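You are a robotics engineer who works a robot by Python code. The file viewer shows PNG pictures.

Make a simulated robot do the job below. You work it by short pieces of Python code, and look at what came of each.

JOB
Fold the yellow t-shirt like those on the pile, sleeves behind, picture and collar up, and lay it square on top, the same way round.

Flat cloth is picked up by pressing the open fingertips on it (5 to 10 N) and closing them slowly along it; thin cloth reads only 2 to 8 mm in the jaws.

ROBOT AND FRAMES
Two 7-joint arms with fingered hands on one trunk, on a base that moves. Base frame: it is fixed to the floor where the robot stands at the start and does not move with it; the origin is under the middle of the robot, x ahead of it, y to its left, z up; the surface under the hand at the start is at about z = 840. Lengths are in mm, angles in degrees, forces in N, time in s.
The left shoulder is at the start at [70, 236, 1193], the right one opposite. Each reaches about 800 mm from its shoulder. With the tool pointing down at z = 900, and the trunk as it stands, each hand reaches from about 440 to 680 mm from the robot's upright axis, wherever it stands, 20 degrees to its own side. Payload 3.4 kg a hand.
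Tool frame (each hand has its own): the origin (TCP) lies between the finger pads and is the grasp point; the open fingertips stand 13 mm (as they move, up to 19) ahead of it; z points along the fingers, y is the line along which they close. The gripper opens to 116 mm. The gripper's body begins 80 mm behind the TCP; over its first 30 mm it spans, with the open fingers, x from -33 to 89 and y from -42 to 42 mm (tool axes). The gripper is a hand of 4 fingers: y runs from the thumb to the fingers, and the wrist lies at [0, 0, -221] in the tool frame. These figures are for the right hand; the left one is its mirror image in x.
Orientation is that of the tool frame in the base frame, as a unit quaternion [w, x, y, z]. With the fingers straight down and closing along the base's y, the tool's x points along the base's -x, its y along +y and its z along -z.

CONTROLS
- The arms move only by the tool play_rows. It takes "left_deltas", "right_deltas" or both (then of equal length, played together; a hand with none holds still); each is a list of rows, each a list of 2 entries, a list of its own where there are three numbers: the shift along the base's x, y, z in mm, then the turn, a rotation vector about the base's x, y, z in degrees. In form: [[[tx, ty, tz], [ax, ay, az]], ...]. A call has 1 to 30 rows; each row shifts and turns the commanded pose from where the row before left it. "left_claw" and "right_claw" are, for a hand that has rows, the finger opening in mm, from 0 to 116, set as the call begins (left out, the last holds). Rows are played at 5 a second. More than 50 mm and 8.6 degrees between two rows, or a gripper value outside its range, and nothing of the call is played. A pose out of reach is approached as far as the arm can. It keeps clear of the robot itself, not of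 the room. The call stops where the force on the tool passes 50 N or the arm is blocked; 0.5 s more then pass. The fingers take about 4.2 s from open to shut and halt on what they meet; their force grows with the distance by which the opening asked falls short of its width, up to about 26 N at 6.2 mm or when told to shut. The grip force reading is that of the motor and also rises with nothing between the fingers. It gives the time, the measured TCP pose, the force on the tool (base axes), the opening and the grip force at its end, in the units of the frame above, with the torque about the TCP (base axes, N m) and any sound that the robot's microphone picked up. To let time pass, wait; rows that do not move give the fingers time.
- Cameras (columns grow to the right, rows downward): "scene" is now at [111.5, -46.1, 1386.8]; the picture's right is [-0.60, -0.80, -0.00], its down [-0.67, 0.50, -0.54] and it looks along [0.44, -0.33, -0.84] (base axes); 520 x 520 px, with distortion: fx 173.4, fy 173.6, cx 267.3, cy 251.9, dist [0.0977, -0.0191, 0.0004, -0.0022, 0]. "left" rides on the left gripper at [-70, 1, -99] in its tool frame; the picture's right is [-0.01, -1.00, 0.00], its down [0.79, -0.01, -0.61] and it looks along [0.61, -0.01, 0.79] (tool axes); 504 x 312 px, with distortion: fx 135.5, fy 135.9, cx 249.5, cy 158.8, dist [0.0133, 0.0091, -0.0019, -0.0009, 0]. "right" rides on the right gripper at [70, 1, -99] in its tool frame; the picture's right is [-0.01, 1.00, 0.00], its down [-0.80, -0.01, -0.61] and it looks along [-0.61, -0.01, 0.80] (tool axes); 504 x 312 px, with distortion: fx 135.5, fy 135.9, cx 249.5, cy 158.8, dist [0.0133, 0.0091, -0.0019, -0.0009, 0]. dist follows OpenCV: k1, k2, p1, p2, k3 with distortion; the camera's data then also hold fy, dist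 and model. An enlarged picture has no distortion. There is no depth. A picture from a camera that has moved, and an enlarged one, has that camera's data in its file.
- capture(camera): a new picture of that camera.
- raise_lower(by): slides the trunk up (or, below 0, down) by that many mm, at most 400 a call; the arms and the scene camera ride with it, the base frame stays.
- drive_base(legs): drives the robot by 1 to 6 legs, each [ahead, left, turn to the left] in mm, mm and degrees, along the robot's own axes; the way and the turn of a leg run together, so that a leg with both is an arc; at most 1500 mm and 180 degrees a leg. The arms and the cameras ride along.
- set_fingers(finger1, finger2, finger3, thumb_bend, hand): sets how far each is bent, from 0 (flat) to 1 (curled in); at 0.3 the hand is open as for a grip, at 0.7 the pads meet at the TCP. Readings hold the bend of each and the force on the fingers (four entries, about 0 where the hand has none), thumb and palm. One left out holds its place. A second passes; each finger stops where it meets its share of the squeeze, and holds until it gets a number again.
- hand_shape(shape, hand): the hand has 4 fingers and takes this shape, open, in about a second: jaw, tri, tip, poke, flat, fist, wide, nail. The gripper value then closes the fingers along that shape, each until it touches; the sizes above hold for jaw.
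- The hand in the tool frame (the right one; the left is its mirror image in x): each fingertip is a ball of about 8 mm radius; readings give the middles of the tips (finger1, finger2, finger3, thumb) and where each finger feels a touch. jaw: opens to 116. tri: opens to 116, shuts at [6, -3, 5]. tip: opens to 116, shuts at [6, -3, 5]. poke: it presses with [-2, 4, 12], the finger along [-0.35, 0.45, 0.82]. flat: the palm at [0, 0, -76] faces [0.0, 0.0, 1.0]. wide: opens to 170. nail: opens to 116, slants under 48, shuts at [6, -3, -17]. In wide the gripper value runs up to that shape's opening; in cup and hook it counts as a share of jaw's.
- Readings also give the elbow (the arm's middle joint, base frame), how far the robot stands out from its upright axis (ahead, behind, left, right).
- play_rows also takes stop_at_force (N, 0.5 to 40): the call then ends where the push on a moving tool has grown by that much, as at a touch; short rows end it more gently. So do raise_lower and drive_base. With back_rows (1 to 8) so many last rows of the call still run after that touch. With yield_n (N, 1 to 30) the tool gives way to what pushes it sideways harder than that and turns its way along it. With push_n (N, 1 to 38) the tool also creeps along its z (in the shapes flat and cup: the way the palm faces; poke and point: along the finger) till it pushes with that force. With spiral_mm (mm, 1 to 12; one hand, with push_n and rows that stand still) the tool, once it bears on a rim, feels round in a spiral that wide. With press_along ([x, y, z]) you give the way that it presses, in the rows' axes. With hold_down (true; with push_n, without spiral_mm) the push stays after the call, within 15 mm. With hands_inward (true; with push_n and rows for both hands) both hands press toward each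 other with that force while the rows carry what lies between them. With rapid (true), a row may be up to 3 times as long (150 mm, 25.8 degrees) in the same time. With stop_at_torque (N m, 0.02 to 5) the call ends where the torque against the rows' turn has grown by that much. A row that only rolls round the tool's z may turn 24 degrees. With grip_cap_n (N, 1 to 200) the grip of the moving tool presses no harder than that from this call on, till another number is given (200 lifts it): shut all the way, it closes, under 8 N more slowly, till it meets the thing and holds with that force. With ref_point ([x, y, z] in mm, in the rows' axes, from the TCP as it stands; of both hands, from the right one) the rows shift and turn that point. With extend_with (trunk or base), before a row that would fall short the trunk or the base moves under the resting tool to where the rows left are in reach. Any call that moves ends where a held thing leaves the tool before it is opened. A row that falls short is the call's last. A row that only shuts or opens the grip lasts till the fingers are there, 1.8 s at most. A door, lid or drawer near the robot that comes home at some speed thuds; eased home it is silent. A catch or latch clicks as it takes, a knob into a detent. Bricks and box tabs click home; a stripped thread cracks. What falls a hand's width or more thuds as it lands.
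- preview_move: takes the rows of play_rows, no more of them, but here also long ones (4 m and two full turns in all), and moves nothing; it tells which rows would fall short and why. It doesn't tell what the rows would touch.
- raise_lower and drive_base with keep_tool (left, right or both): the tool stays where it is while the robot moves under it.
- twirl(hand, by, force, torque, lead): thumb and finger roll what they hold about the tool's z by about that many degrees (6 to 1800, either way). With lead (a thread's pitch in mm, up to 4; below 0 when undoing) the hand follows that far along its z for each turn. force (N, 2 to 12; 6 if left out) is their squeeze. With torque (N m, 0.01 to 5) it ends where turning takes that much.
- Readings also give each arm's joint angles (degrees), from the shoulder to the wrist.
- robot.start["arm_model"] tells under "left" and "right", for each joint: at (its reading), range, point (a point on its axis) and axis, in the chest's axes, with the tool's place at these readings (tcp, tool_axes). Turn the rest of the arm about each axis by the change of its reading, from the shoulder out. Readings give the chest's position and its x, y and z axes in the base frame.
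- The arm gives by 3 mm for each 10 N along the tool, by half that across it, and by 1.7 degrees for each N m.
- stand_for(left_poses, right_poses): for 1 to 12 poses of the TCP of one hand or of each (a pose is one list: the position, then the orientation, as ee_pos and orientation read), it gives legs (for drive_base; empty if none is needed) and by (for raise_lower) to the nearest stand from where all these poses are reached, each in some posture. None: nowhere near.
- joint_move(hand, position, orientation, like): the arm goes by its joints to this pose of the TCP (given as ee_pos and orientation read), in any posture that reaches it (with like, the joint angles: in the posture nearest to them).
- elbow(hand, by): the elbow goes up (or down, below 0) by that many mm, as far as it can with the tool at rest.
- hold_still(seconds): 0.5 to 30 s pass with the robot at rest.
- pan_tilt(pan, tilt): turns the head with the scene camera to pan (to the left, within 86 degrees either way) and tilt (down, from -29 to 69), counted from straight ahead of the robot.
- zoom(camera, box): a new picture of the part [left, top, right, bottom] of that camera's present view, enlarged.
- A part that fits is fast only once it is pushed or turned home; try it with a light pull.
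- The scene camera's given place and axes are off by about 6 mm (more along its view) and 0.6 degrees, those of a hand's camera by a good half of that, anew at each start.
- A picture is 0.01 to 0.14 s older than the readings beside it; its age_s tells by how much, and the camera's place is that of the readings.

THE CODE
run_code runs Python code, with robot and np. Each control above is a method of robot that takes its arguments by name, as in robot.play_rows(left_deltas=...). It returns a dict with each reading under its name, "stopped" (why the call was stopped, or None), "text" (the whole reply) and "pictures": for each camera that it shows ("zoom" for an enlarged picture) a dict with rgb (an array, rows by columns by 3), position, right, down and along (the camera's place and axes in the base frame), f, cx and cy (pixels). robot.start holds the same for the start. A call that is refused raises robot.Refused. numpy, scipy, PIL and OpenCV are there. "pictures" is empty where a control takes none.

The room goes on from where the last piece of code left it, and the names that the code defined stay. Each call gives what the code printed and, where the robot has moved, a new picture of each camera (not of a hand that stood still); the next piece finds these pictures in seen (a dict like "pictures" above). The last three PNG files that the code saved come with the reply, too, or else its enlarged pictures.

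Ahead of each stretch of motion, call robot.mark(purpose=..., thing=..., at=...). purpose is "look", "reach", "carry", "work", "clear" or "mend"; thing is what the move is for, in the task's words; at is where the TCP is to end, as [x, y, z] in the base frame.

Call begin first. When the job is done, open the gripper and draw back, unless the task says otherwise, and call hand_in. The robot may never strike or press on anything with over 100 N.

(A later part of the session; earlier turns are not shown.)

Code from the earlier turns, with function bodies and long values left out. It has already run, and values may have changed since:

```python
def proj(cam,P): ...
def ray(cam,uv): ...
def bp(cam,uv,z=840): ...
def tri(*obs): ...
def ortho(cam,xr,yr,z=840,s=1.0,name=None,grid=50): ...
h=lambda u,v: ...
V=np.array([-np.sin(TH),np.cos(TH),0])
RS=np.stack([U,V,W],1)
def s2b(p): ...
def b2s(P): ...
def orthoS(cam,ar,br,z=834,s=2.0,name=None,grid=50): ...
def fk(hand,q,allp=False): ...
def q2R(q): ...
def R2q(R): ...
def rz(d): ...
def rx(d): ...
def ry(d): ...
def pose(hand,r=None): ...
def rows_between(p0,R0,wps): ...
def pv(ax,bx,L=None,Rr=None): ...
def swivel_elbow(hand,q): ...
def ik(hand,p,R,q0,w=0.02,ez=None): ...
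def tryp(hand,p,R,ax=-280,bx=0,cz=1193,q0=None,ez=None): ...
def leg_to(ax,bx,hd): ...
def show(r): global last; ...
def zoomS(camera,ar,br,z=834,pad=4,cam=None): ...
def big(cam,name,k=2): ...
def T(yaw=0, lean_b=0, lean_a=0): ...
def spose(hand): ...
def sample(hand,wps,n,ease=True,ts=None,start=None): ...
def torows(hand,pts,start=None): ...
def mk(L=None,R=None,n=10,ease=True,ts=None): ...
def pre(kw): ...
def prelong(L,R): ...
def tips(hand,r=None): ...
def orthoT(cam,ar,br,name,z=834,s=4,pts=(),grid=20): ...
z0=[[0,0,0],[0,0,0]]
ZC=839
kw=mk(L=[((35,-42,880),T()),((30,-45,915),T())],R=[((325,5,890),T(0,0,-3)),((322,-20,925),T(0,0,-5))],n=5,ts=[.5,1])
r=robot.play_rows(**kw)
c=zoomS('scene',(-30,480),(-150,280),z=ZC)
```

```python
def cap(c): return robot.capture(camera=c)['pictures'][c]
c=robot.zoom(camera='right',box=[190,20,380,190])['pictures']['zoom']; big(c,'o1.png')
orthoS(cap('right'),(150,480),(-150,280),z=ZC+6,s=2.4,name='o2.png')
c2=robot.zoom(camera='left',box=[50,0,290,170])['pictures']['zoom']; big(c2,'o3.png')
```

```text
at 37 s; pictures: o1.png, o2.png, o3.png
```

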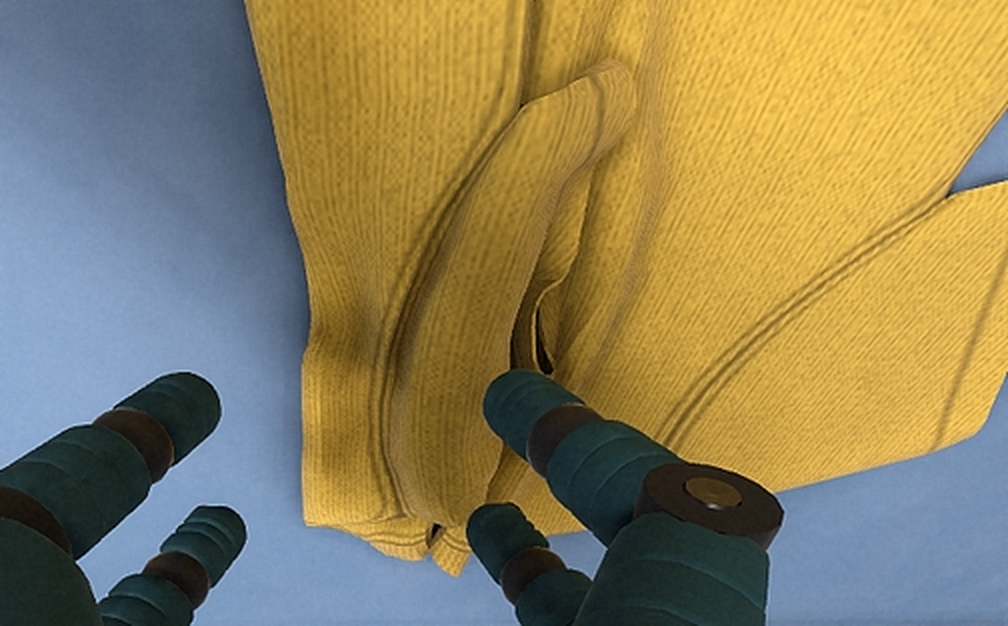

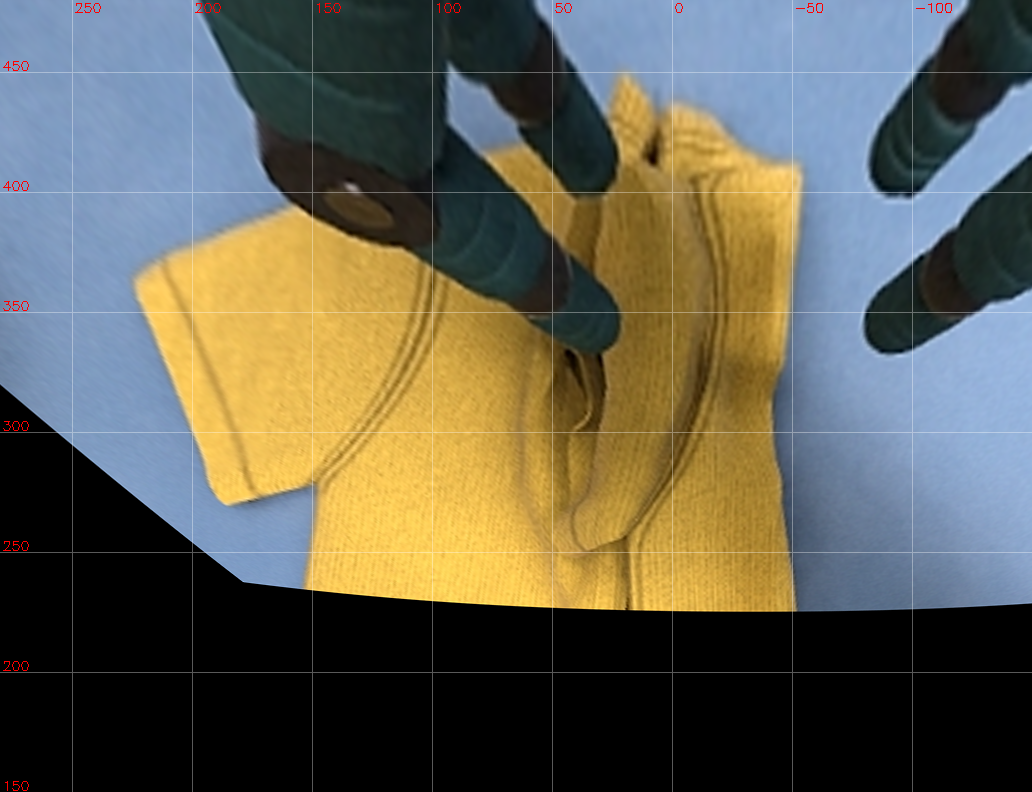

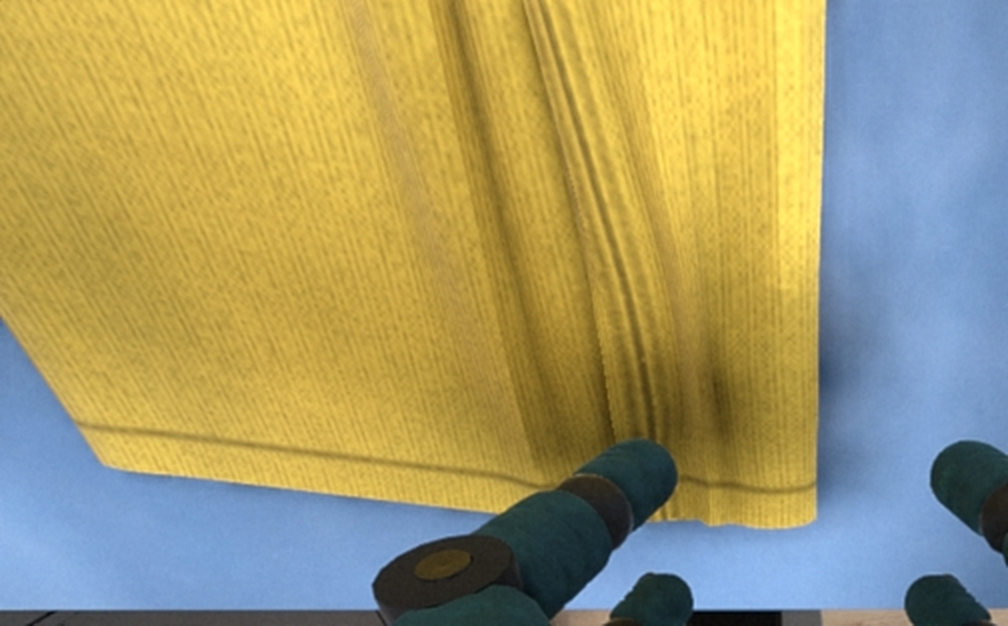

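```python
robot.mark(purpose='mend',thing='left cuff and right fold edge of the yellow t-shirt',at=s2b([336,196,860]).round().tolist())
kw=mk(L=[((170,90,935),T(10)),((336,196,885),T(22))],R=[((340,-32,905),T(0,-6,-3)),((350,-36,880),T(0,-10,-1))],n=14,ts=[.5,1])
rr=robot.preview_move(**kw); bad=[(k,v) for k,v in rr.items() if 'short' in k]; print(bad)
if not bad:
    r=robot.play_rows(**kw,left_claw=28,right_claw=4); show(r)
    orthoT(cap('left'),(250,420),(130,300),'o1.png',z=840,pts=tips('left'))
    orthoT(cap('right'),(270,440),(-100,70),'o2.png',z=846,pts=tips('right'))
    c=zoomS('scene',(-30,480),(-150,280),z=ZC); orthoS(c,(-40,480),(-150,280),z=ZC+3,s=2,name='o3.png')
```

```text
[]
t 40.6 stopped None
  left [336.2 196.6 884.7] z [-0.01 -0.   -1.  ] x [-0.93 -0.36  0.01] F [0.0, 0.7, 0.3] w 28.2 gf 0.0 ff [0.0, 0.0, 0.0, 0.0, 0.1, 0.0] q [89.0, 26.0, -105.0, 61.0, -83.0, 76.0, -34.0] el [  74.  340. 1180.]
  right [350.6 -35.8 880. ] z [ 0.02  0.17 -0.99] x [-1.    0.   -0.02] F [-0.2, 0.3, 0.2] w 2.5 gf 0.1 ff [0.0, 0.0, 0.0, 0.1, 0.0, 0.0] q [68.0, 3.0, -58.0, 43.0, -119.0, 86.0, 122.0] el [  74. -217. 1104.]
  base [-254.9    6.9    0. ] -0.2 chest z 1193.1
at 41 s; pictures: scene, right, left, o1.png, o2.png, o3.png
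```

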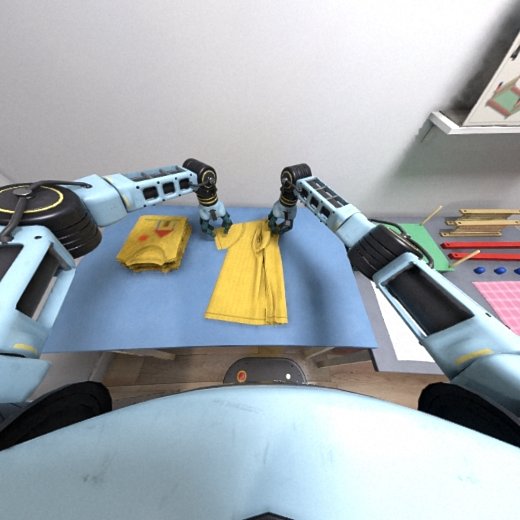

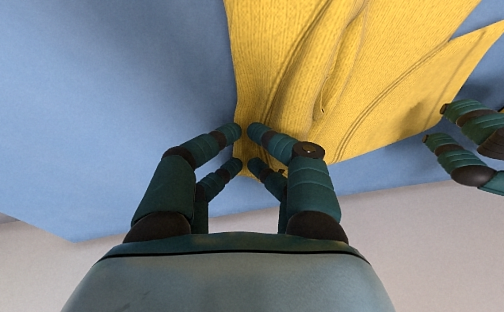

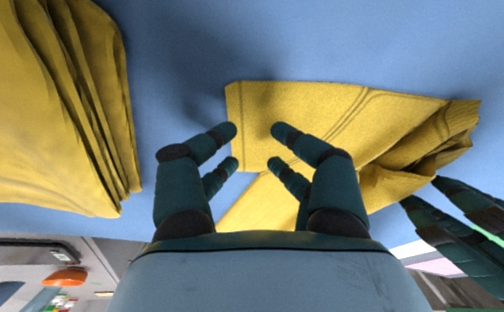

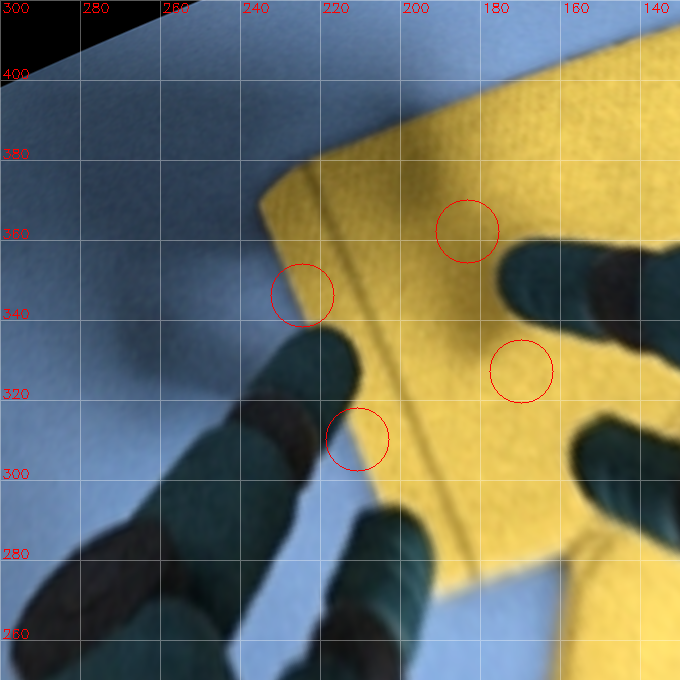

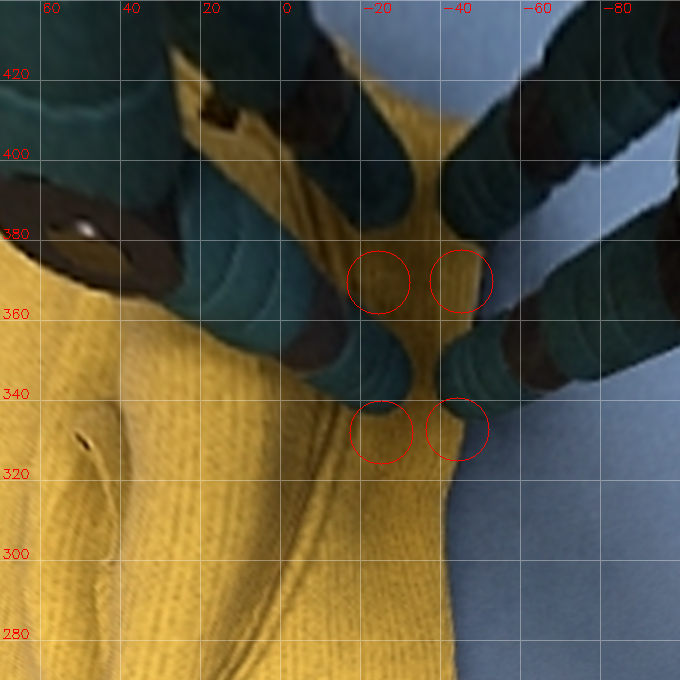

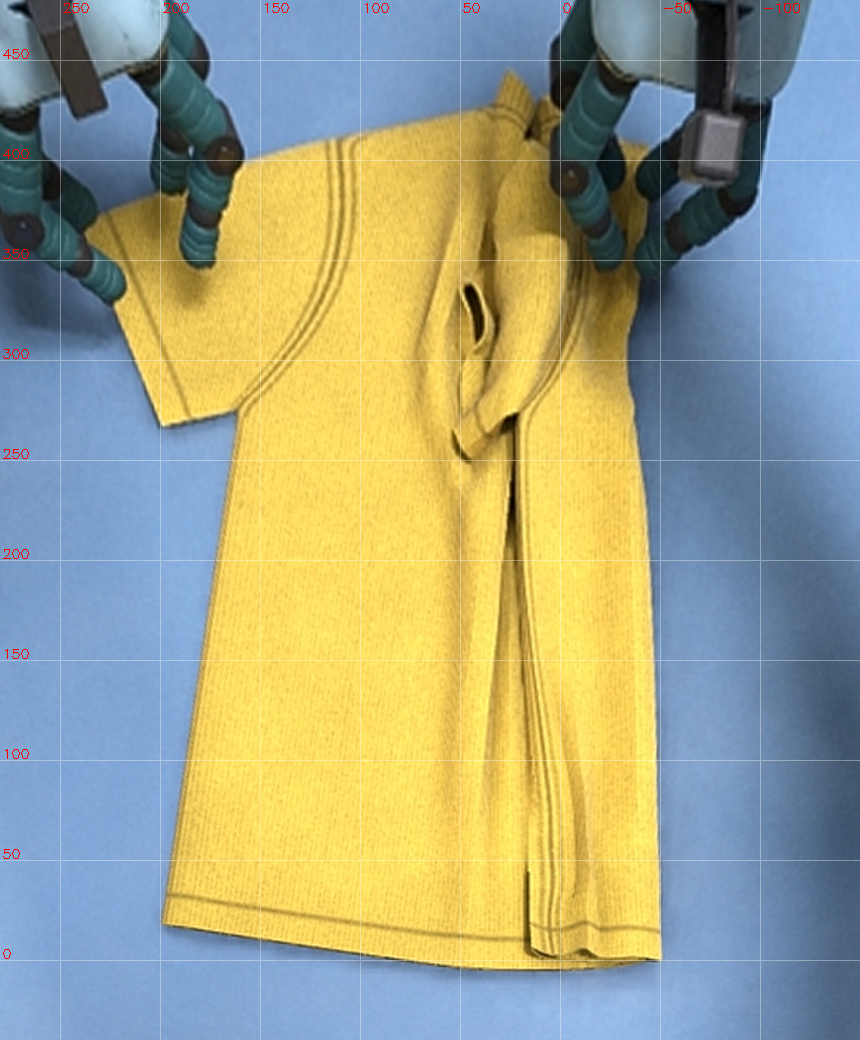

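```python
kw=mk(L=[((337,197,855),T(22))],R=[((350,-32,858),T(0,-5,-1))],n=4)
r=robot.play_rows(**kw); show(r)
r=robot.play_rows(left_deltas=[z0]*2,push_n=7); show(r)
d=RS@rz(22)@np.array([0,-2.7,0])
r=robot.play_rows(left_deltas=[[d.round(2).tolist(),[0,0,0]]]*4+[z0]*3,left_claw=0,push_n=7); show(r)
big(robot.zoom(camera='left',box=[170,60,330,200])['pictures']['zoom'],'o1.png')
big(robot.zoom(camera='right',box=[150,40,350,220])['pictures']['zoom'],'o2.png')
```

```text
t 42.0 stopped None
  left [337.6 197.2 855.5] z [ 0.    0.01 -1.  ] x [-0.93 -0.37 -0.  ] F [0.2, 0.3, 1.7] w 28.3 gf 0.1 ff [0.1, 0.0, 0.0, 0.0, 0.0, 0.0] q [86.0, 24.0, -106.0, 58.0, -84.0, 73.0, -34.0] el [  75.  332. 1165.]
  right [349.4 -31.8 858.5] z [ 0.01  0.09 -1.  ] x [-1.   -0.   -0.01] F [0.4, -0.2, 1.3] w 2.5 gf 0.1 ff [0.0, 0.0, 0.0, 0.0, 0.0, 0.1] q [69.0, -2.0, -61.0, 34.0, -122.0, 84.0, 121.0] el [  74. -191. 1109.]
  base [-254.9    6.9    0. ] -0.2 chest z 1193.1
t 42.6 stopped None
  left [337.1 196.9 855.1] z [ 0.    0.01 -1.  ] x [-0.93 -0.38 -0.01] F [1.2, 0.2, 5.4] w 28.3 gf 0.0 ff [0.0, 0.1, 0.0, 0.0, 0.1, 0.0] q [86.0, 24.0, -106.0, 58.0, -84.0, 73.0, -34.0] el [  75.  332. 1165.]
  right [349.4 -31.8 858.7] z [ 0.01  0.09 -1.  ] x [-1.   -0.   -0.01] F [0.5, 0.1, 1.2] w 2.5 gf 0.1 ff [0.0, 0.1, 0.0, 0.0, 0.1, 0.0] q [69.0, -2.0, -61.0, 34.0, -122.0, 84.0, 121.0] el [  74. -191. 1109.]
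  base [-254.9    6.9    0. ] -0.2 chest z 1193.2
t 44.8 stopped None
  left [341.3 186.8 855.6] z [ 0.    0.01 -1.  ] x [-0.93 -0.38 -0.01] F [0.3, 0.6, 7.1] w 0.0 gf 25.9 ff [0.0, 0.1, 0.0, 0.1, 0.0, 0.0] q [85.0, 22.0, -106.0, 55.0, -84.0, 73.0, -34.0] el [  78.  322. 1163.]
  right [349.1 -32.3 858.7] z [ 0.01  0.09 -1.  ] x [-1.   -0.   -0.01] F [0.4, 0.1, 1.3] w 2.5 gf 0.0 ff [0.1, 0.0, 0.0, 0.0, 0.1, 0.0] q [69.0, -2.0, -61.0, 34.0, -122.0, 84.0, 121.0] el [  74. -191. 1109.]
  base [-254.9    6.9    0. ] -0.2 chest z 1193.1
at 45 s; pictures: scene, right, left, o1.png, o2.png
```

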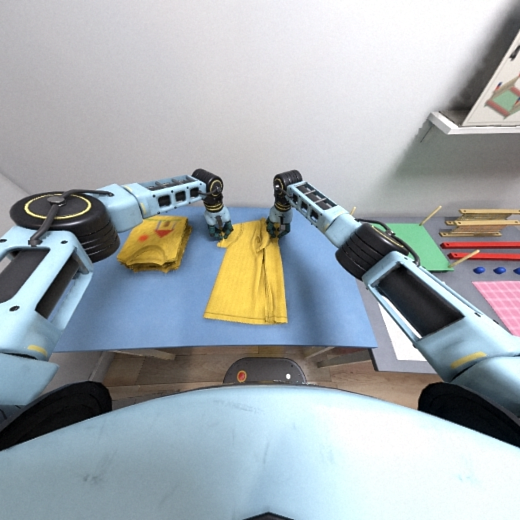

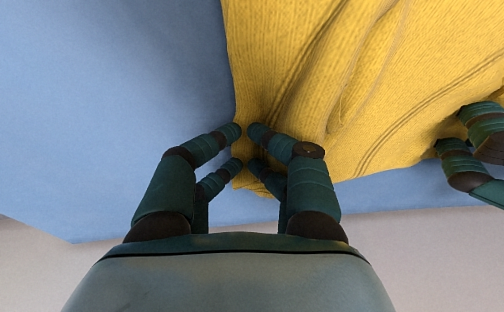

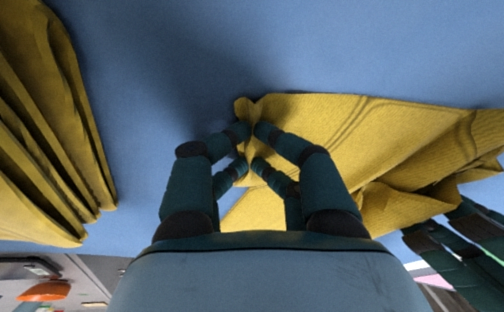

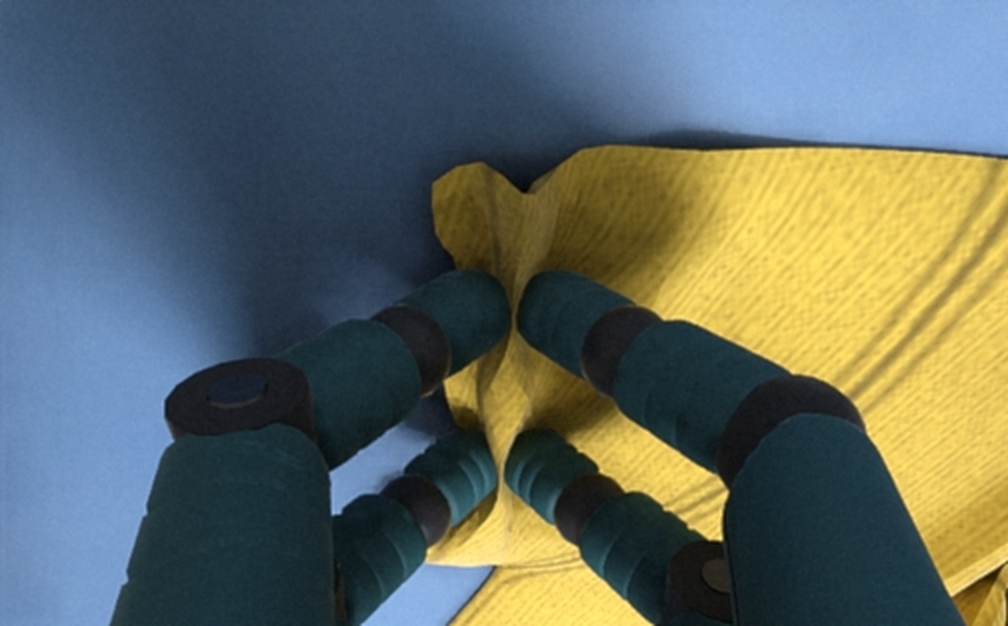

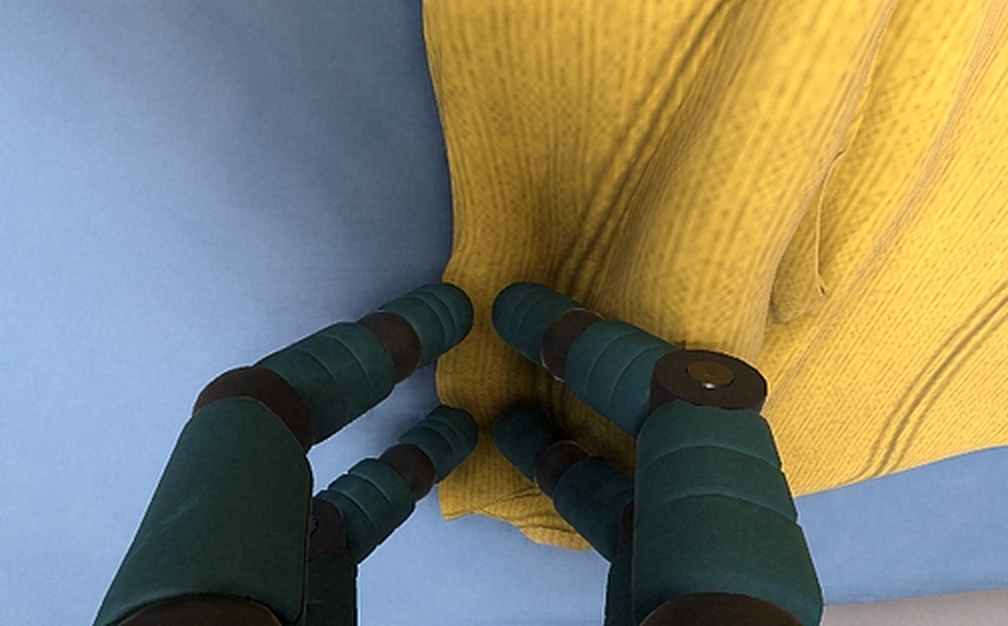

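```python
kw=mk(L=[((338,195,862),T(24)),((324,238,863),T(33))],R=[((349,-33,856.5),T(0,-5,-1)),((350,-54,856.5),T(0,-5,-1))],n=11,ts=[.25,1])
r=robot.play_rows(**kw); show(r)
c=zoomS('scene',(-30,480),(-150,300),z=ZC); orthoS(c,(-40,480),(-150,300),z=ZC+3,s=2,name='o1.png')
big(robot.zoom(camera='left',box=[170,40,480,240])['pictures']['zoom'],'o2.png')
big(robot.zoom(camera='right',box=[190,0,460,220])['pictures']['zoom'],'o3.png')
```

```text
t 47.7 stopped None
  left [323.6 238.2 859.2] z [ 0.   -0.01 -1.  ] x [-0.84 -0.54  0.  ] F [0.0, -0.5, -0.2] w 0.0 gf 26.2 ff [0.1, 0.0, 0.0, 0.0, 0.0, 0.0] q [87.0, 33.0, -106.0, 66.0, -85.0, 72.0, -25.0] el [  59.  370. 1171.]
  right [350.3 -53.1 856.6] z [ 0.02  0.09 -1.  ] x [-1.   -0.   -0.02] F [0.6, 1.7, 3.2] w 2.5 gf 0.0 ff [0.0, 0.0, 0.0, 0.0, 0.0, 0.0] q [67.0, 2.0, -61.0, 40.0, -122.0, 85.0, 122.0] el [  72. -215. 1100.]
  base [-254.9    6.9    0. ] -0.2 chest z 1193.1
at 48 s; pictures: scene, right, left, o1.png, o2.png, o3.png
```

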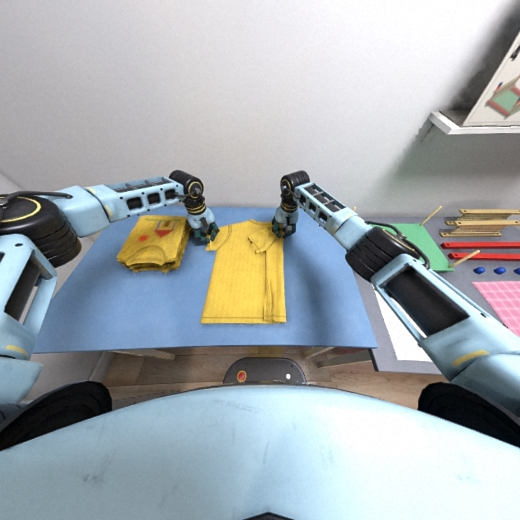

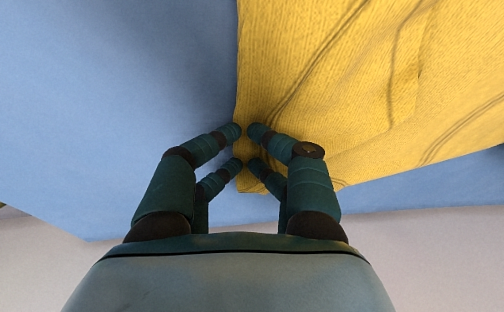

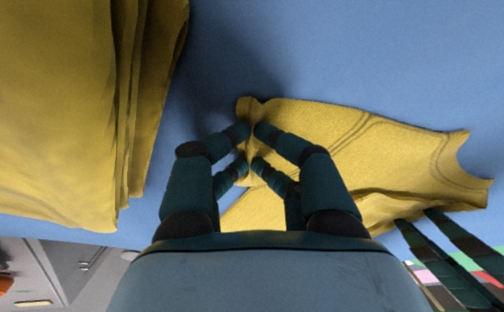

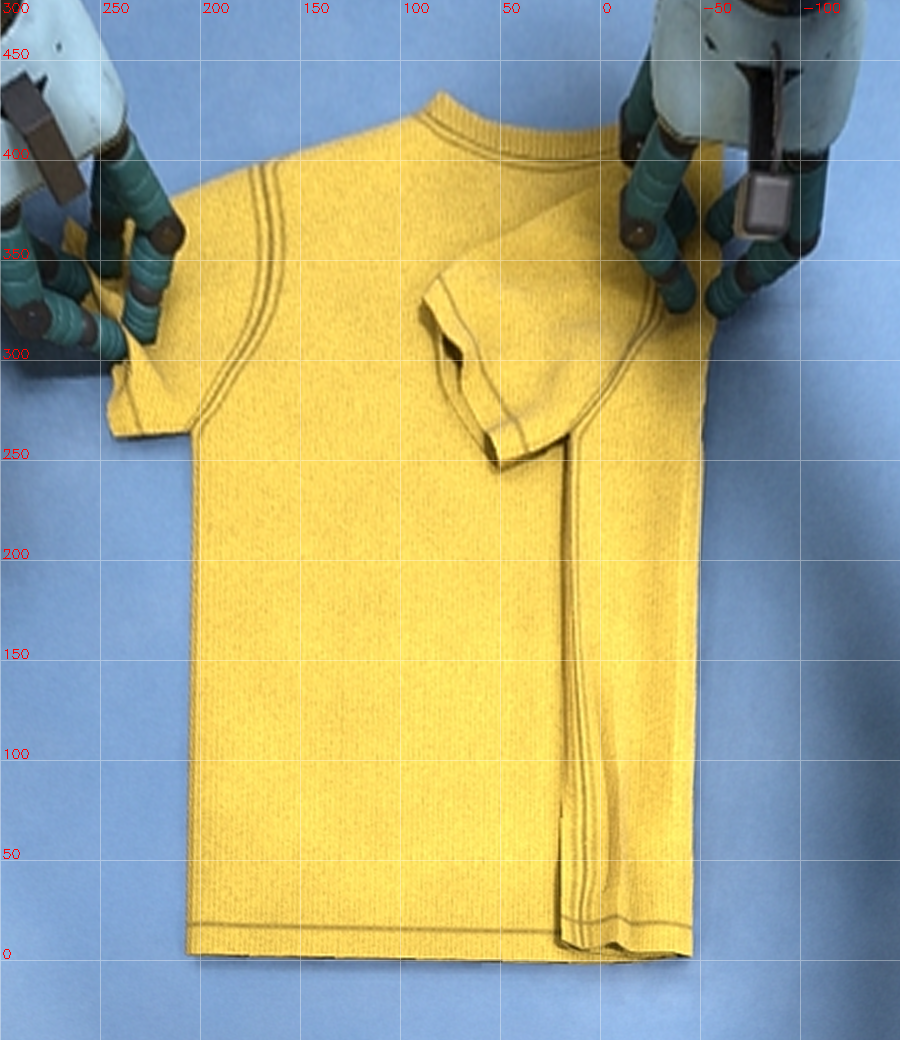

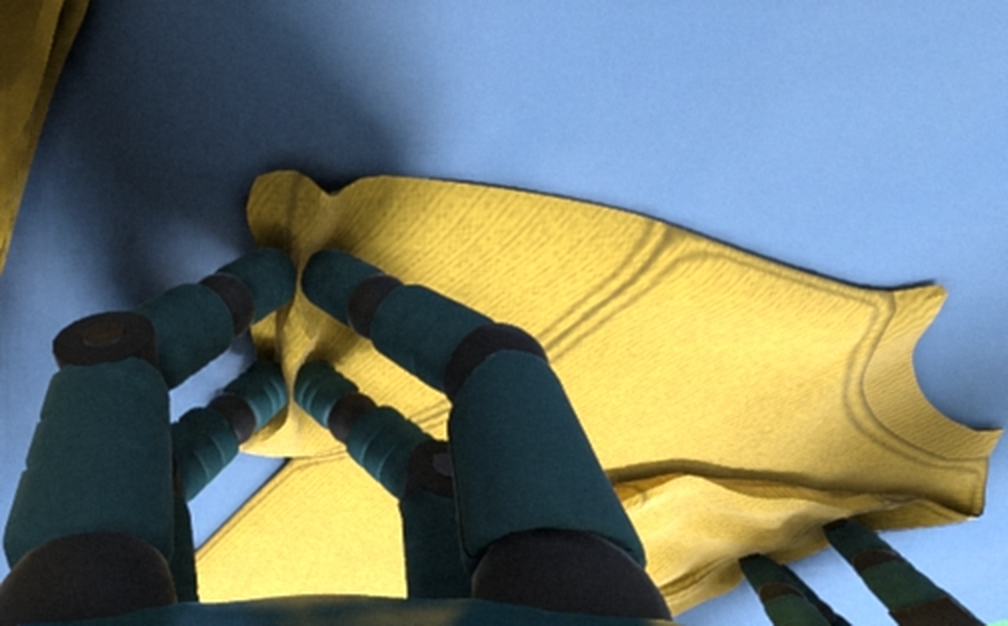

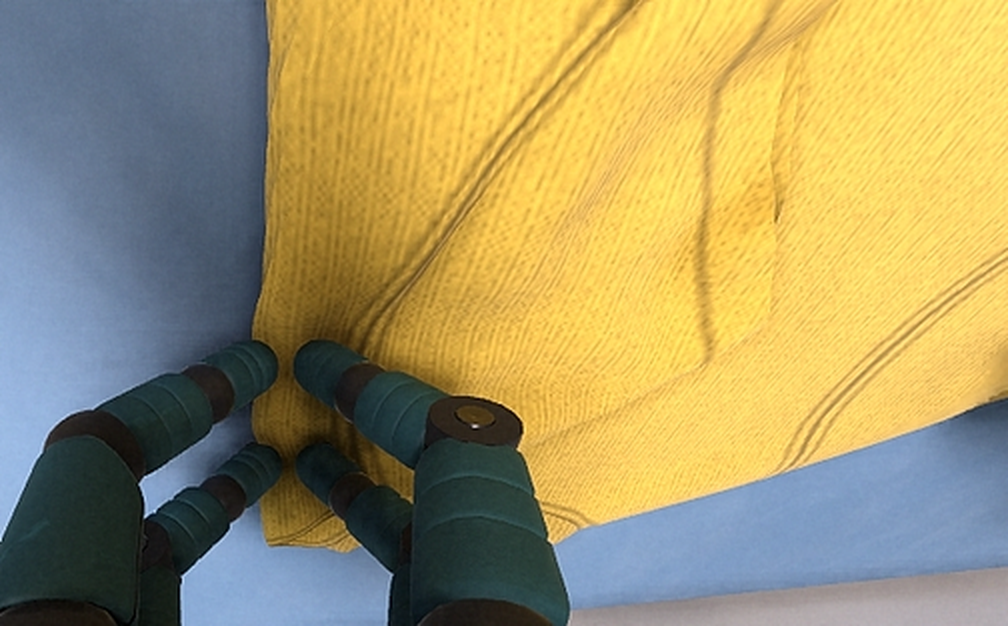

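```python
Rw=[((335,-50,885),T(18,-4,-1)),((190,40,925),T(95)),((60,160,905),T(165)),((30,178,882),T(180))]
Ra=sample('right',Rw,26,ease=False,ts=[.11,.53,.9,1]); print(torows('right',Ra)[1:])
p,Rl=spose('left')
prelong([(p,Rl)]*26+[(p,Rl),((324,125,960),T(0,-6,-6)),((324,15,872),T(-25,-18,-12))],
        Ra+[((30,167,855),T(180)),((30,125,895),T(180,-14)),((30,85,868),T(180,-28))])
```

```text
(np.float64(19.9), np.float64(7.3))
ok
at 48 s; pictures: scene
```

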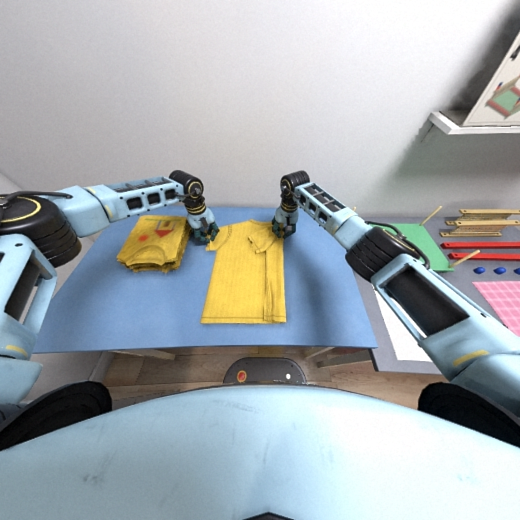

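```python
robot.mark(purpose='reach',thing='left hem corner of the yellow t-shirt',at=s2b([30,178,855]).round().tolist())
Rw=[((349,-53,869),T(0,-5,-1)),((325,-42,897),T(22,-3,-1)),((190,45,925),T(97)),((60,160,905),T(167)),((30,178,882),T(180))]
Ra=sample('right',Rw,25,ease=False,ts=[.04,.16,.55,.91,1]); rows,mx,mr=torows('right',Ra); print(mx,mr)
r=robot.play_rows(right_deltas=rows,right_claw=28); show(r)
orthoT(cap('right'),(-30,130),(100,260),'o1.png',z=840,pts=tips('right'))
c=zoomS('scene',(-30,480),(-150,300),z=ZC); orthoS(c,(-40,480),(-150,300),z=ZC+3,s=2,name='o2.png')
```

```text
20.5 7.8
t 54.0 stopped None
  left [323.6 238.6 858.8] z [ 0.   -0.01 -1.  ] x [-0.84 -0.54  0.  ] F [0.6, -0.2, -0.2] w 0.0 gf 26.1 ff [0.0, 0.1, 0.0, 0.0, 0.1, 0.1] q [86.0, 33.0, -106.0, 65.0, -85.0, 72.0, -25.0] el [  60.  371. 1171.]
  right [ 30.  178.2 880.9] z [-0.  0. -1.] x [ 1. -0. -0.] F [0.6, -0.6, 0.6] w 26.4 gf 0.0 ff [0.0, 0.0, 0.0, 0.1, 0.0, 0.0] q [68.0, -15.0, -91.0, 85.0, -112.0, 93.0, 10.0] el [  52. -128. 1096.]
  base [-254.9    6.9    0. ] -0.2 chest z 1193.4
at 54 s; pictures: scene, right, o1.png, o2.png
```

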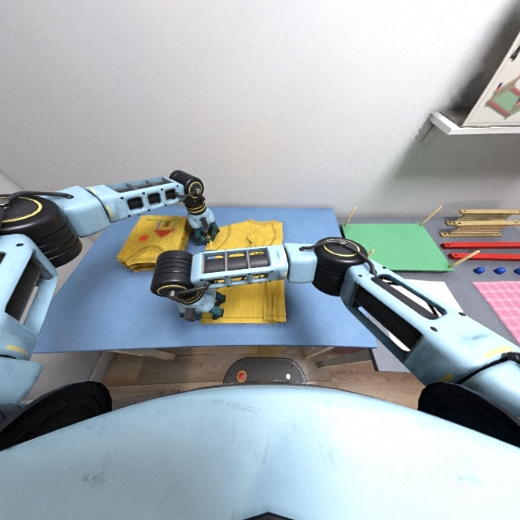

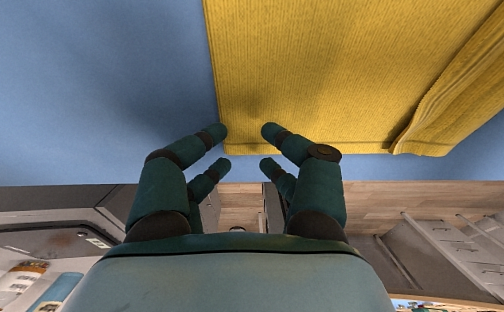

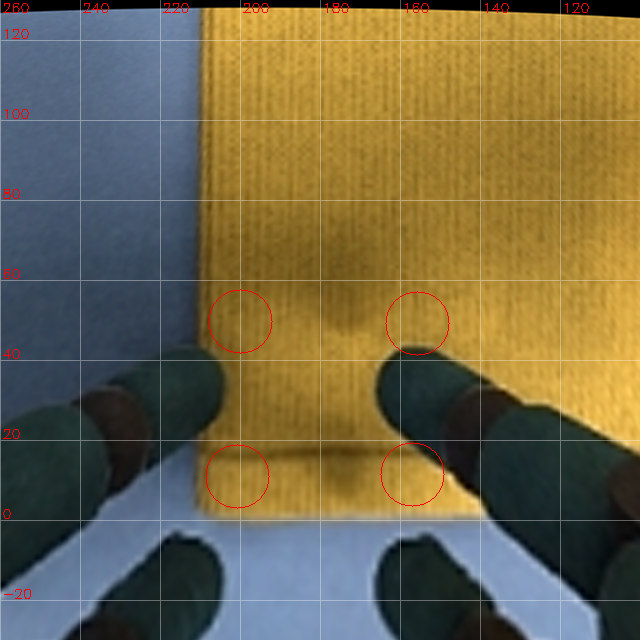

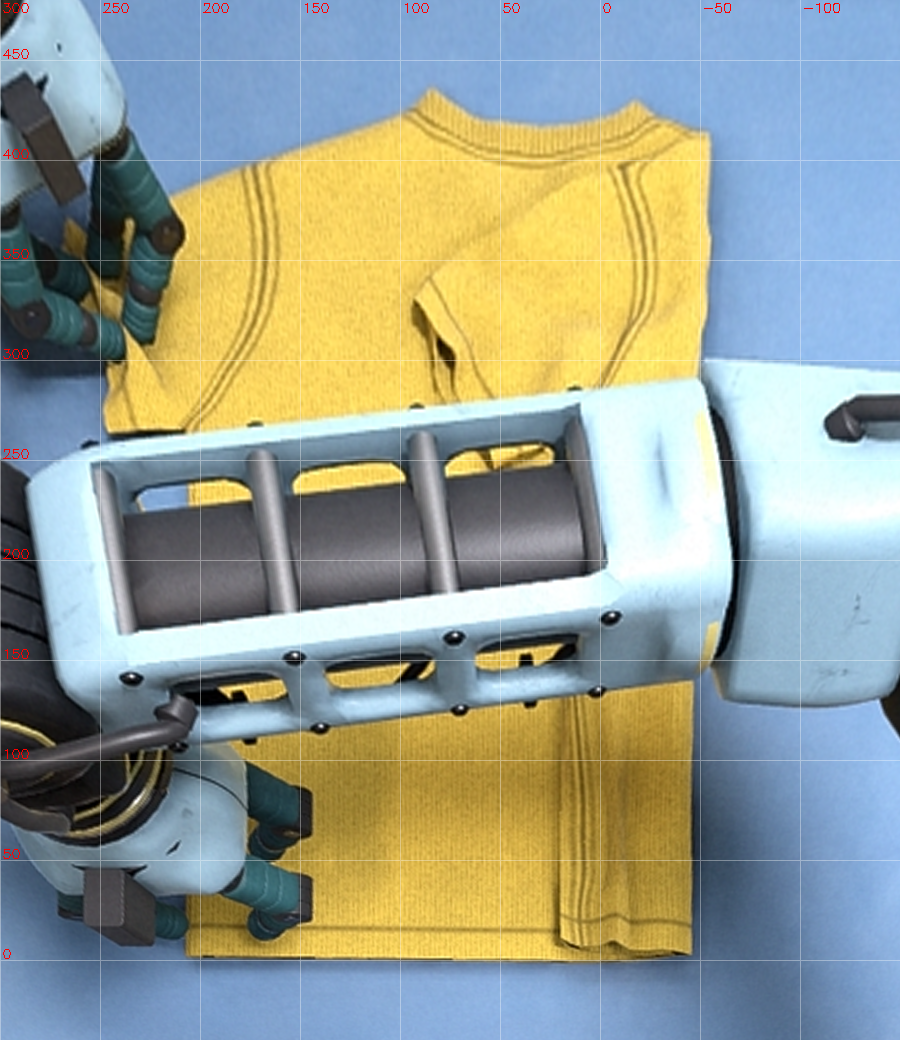

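```python
print(b2s(bp(cap('right'),[(447,152),(223,155)],845)).round(),b2s(bp(cap('right'),[(223,155)],840)).round())
kw=mk(R=[((29,187,870),T(180)),((28,189,854.5),T(180))],n=4)
r=robot.play_rows(**kw); show(r)
robot.mark(purpose='work',thing='pinch the left hem corner of the yellow t-shirt',at=s2b([28,178,855]).round().tolist())
if r['right_force'][2]<4.5:
    r=robot.play_rows(right_deltas=[z0]*2,push_n=7); show(r)
r=robot.play_rows(right_deltas=[[(V*-2.7).round(2).tolist(),[0,0,0]]]*4+[z0]*3,right_claw=0,push_n=7); show(r)
big(robot.zoom(camera='right',box=[170,40,330,200])['pictures']['zoom'],'o1.png')
```

```text
[[  4. -49. 845.]
 [  3. 211. 845.]] [[ -0. 213. 840.]]
t 55.3 stopped None
  left [323.4 238.6 858.9] z [ 0.   -0.01 -1.  ] x [-0.84 -0.54  0.  ] F [0.4, -0.2, -0.3] w 0.0 gf 26.0 ff [0.0, 0.0, 0.0, 0.0, 0.0, 0.1] q [86.0, 33.0, -106.0, 65.0, -85.0, 72.0, -25.0] el [  60.  370. 1171.]
  right [ 28.2 188.9 855.6] z [-0. -0. -1.] x [ 1. -0. -0.] F [-0.4, -0.1, 2.4] w 26.4 gf 0.1 ff [0.0, 0.1, 0.1, 0.1, 0.0, 0.0] q [66.0, -18.0, -93.0, 80.0, -114.0, 90.0, 8.0] el [  44. -117. 1089.]
  base [-254.9    6.9    0. ] -0.2 chest z 1193.4
t 55.9 stopped None
  left [323.4 238.4 859.1] z [ 0.   -0.01 -1.  ] x [-0.84 -0.54  0.  ] F [0.4, -0.2, -0.1] w 0.0 gf 26.5 ff [0.1, 0.1, 0.0, 0.1, 0.1, 0.0] q [86.0, 33.0, -106.0, 65.0, -85.0, 72.0, -25.0] el [  60.  370. 1171.]
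  right [ 28.1 188.5 855.1] z [ 0.  0. -1.] x [ 1. -0.  0.] F [0.8, -0.3, 6.0] w 26.5 gf 0.0 ff [0.0, 0.0, 0.1, 0.0, 0.0, 0.1] q [66.0, -18.0, -94.0, 80.0, -114.0, 90.0, 8.0] el [  44. -117. 1089.]
  base [-254.9    6.9    0. ] -0.2 chest z 1193.5
t 57.9 stopped None
  left [323.4 238.4 858.9] z [ 0.   -0.01 -1.  ] x [-0.84 -0.54  0.  ] F [0.2, 0.0, -0.1] w 0.0 gf 26.1 ff [0.0, 0.0, 0.0, 0.0, 0.0, 0.0] q [86.0, 33.0, -106.0, 65.0, -85.0, 72.0, -25.0] el [  60.  370. 1171.]
  right [ 27.7 178.2 855.6] z [ 0.  0. -1.] x [ 1. -0.  0.] F [0.1, -0.2, 6.3] w 0.0 gf 25.9 ff [0.0, 0.1, 0.0, 0.0, 0.0, 0.0] q [66.0, -16.0, -94.0, 83.0, -113.0, 90.0, 9.0] el [  47. -127. 1088.]
  base [-254.9    6.9    0. ] -0.2 chest z 1193.4
at 58 s; pictures: scene, right, o1.png
```

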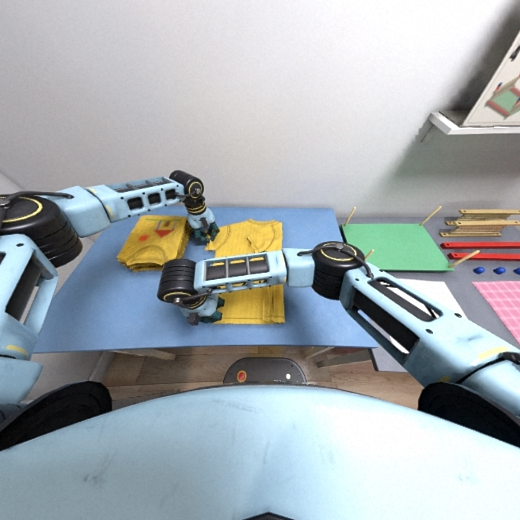

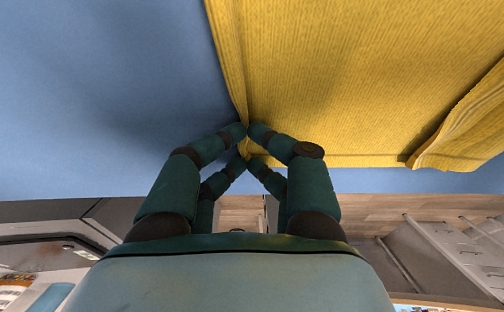

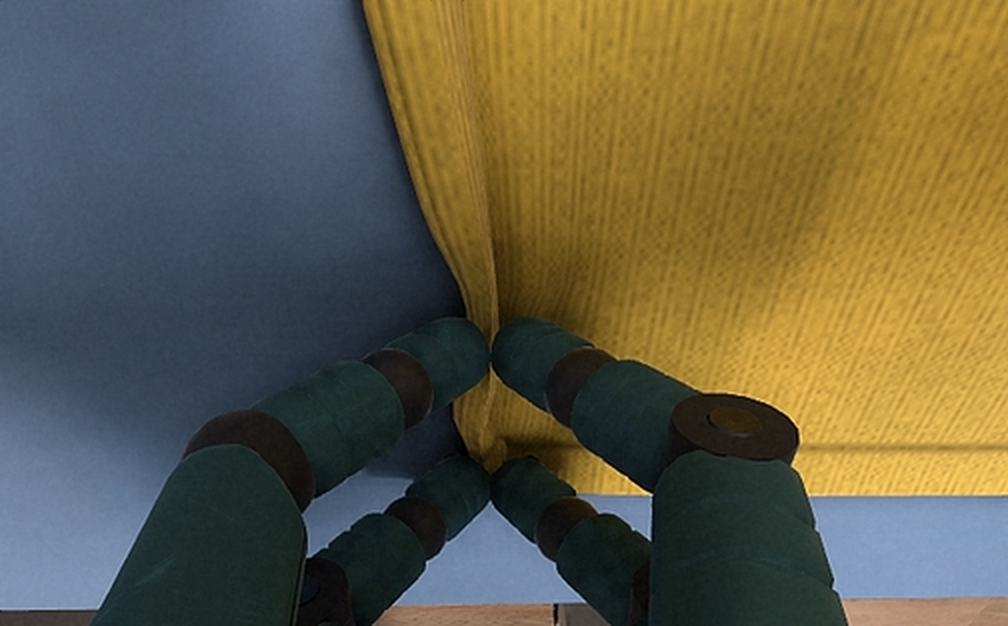

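```python
robot.mark(purpose='work',thing='fold the left side of the yellow t-shirt in',at=s2b([319,11,875]).round().tolist())
kw=mk(L=[((323,200,905),T(22)),((321,127,962),T(-1,-6,-6))],R=[((28,165,875),T(180,-5)),((28,136,896),T(180,-14))],n=9,ts=[.48,1])
r=robot.play_rows(**kw); show(r)
big(robot.zoom(camera='right',box=[130,0,400,200])['pictures']['zoom'],'o1.png')
big(zoomS('scene',(-30,480),(-100,260),z=860),'o2.png')
```

```text
t 60.6 stopped None
  left [321.6 126.8 962.8] z [ 0.11  0.11 -0.99] x [-0.99  0.01 -0.1 ] F [0.6, -0.2, -0.8] w 0.0 gf 26.3 ff [0.1, 0.1, 0.0, 0.0, 0.0, 0.0] q [98.0, 21.0, -104.0, 72.0, -89.0, 83.0, -39.0] el [  80.  315. 1222.]
  right [ 28.  135.6 894.2] z [ 0.    0.24 -0.97] x [1. 0. 0.] F [0.1, -0.2, -0.5] w 0.0 gf 26.2 ff [0.1, 0.0, 0.0, 0.1, 0.1, 0.0] q [66.0, 4.0, -89.0, 109.0, -116.0, 84.0, 13.0] el [  65. -219. 1083.]
  base [-254.9    6.9    0. ] -0.2 chest z 1193.4
at 61 s; pictures: scene, right, left, o1.png, o2.png
```

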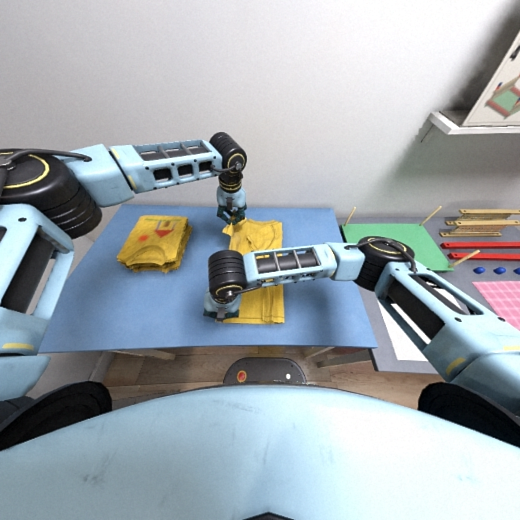

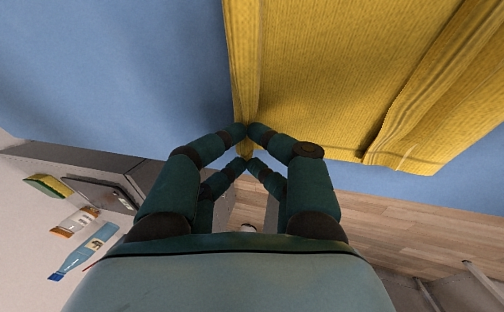

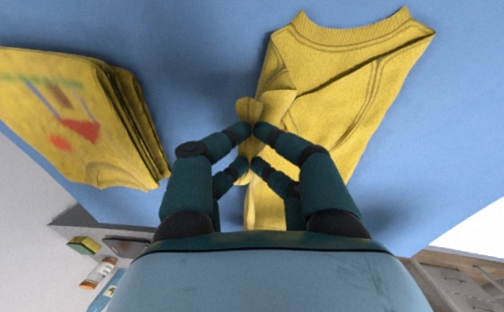

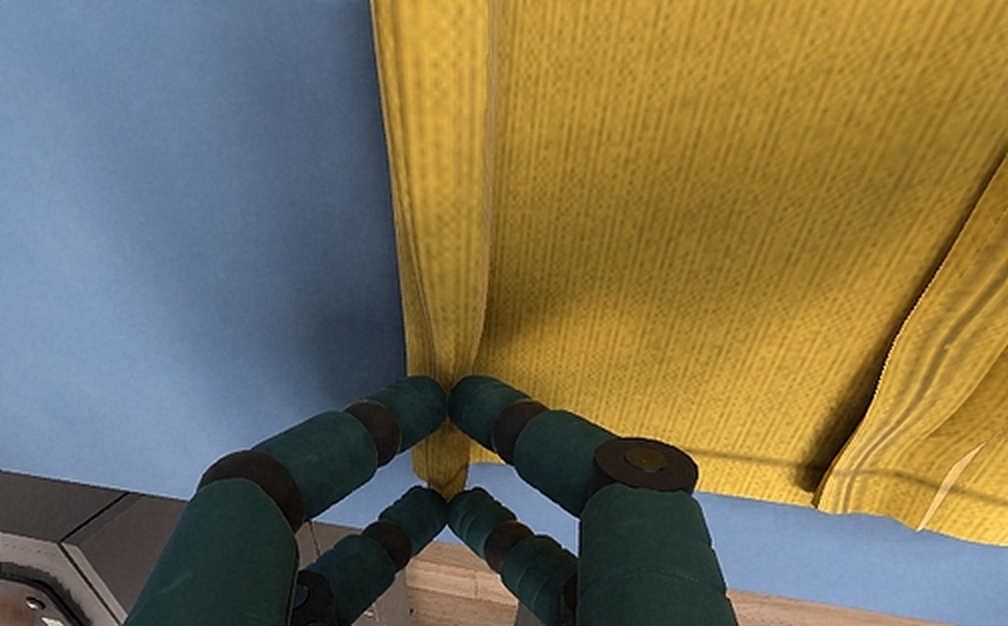

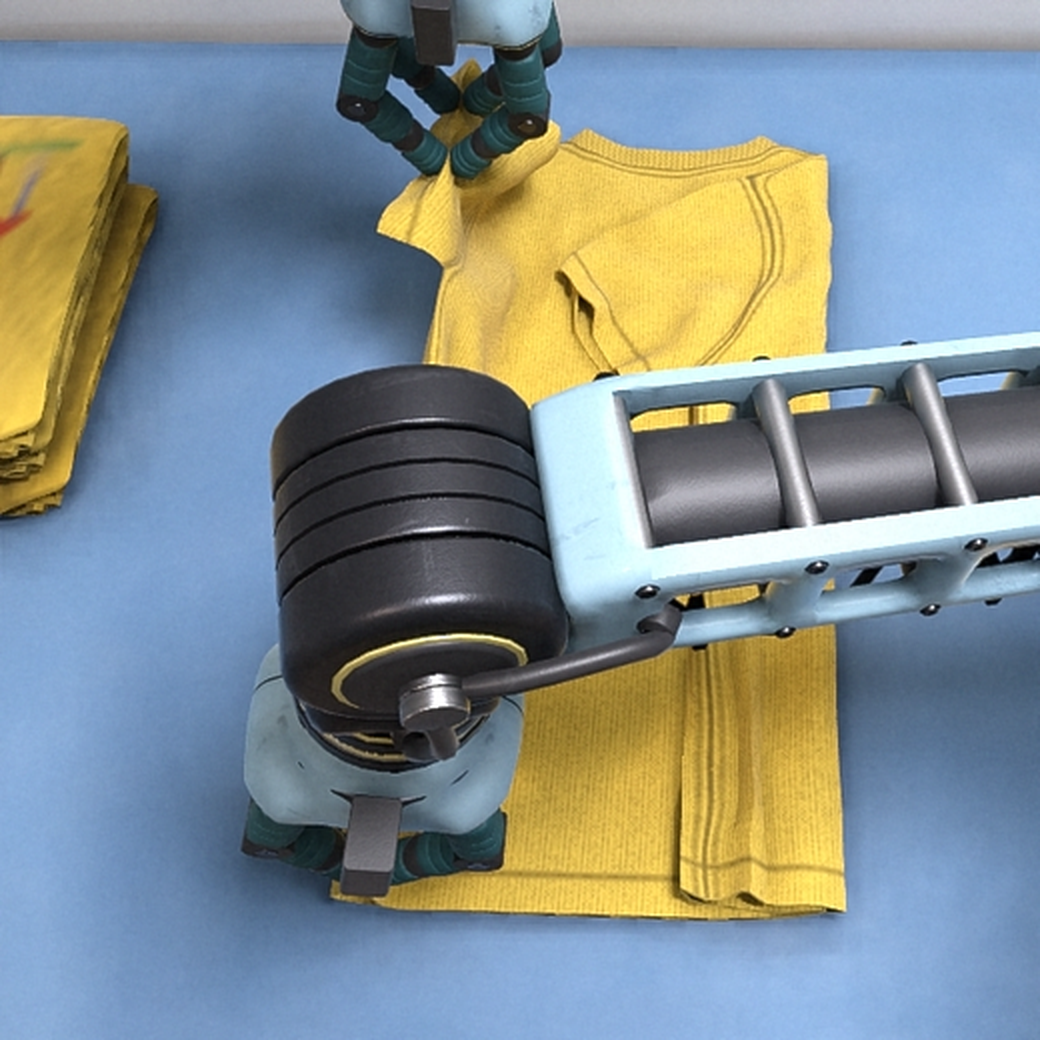

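```python
kw=mk(L=[((320,55,922),T(-20,-14,-10)),((319,12,878),T(-34,-20,-12))],R=[((28,107,886),T(180,-22)),((28,92,868),T(180,-28))],n=9,ts=[.55,1])
rr=robot.preview_move(**kw); bad=[(k,v) for k,v in rr.items() if 'short' in k]; print(bad)
if not bad:
    r=robot.play_rows(**kw); show(r)
    c=zoomS('scene',(-30,480),(-120,220),z=ZC); orthoS(c,(-40,480),(-120,220),z=ZC+6,s=2,name='o1.png')
    big(robot.zoom(camera='left',box=[100,0,420,220])['pictures']['zoom'],'o2.png')
    big(robot.zoom(camera='right',box=[130,0,400,200])['pictures']['zoom'],'o3.png')
```

```text
[]
t 64.0 stopped None
  left [319.3  12.1 878. ] z [ 0.19  0.34 -0.92] x [-0.85  0.53  0.01] F [-0.1, 0.8, -0.6] w 0.0 gf 25.5 ff [0.1, 0.0, 0.0, 0.1, 0.0, 0.0] q [86.0, -14.0, -112.0, 40.0, -97.0, 83.0, -65.0] el [  73.  153. 1164.]
  right [ 28.5  92.2 867.6] z [-0.    0.47 -0.88] x [ 1.  0. -0.] F [0.1, -0.4, -0.2] w 0.0 gf 26.3 ff [0.0, 0.0, 0.0, 0.0, 0.1, 0.0] q [58.0, 25.0, -90.0, 123.0, -124.0, 66.0, 7.0] el [  35. -317. 1057.]
  base [-254.9    6.9    0. ] -0.2 chest z 1193.4
at 64 s; pictures: scene, right, left, o1.png, o2.png, o3.png
```

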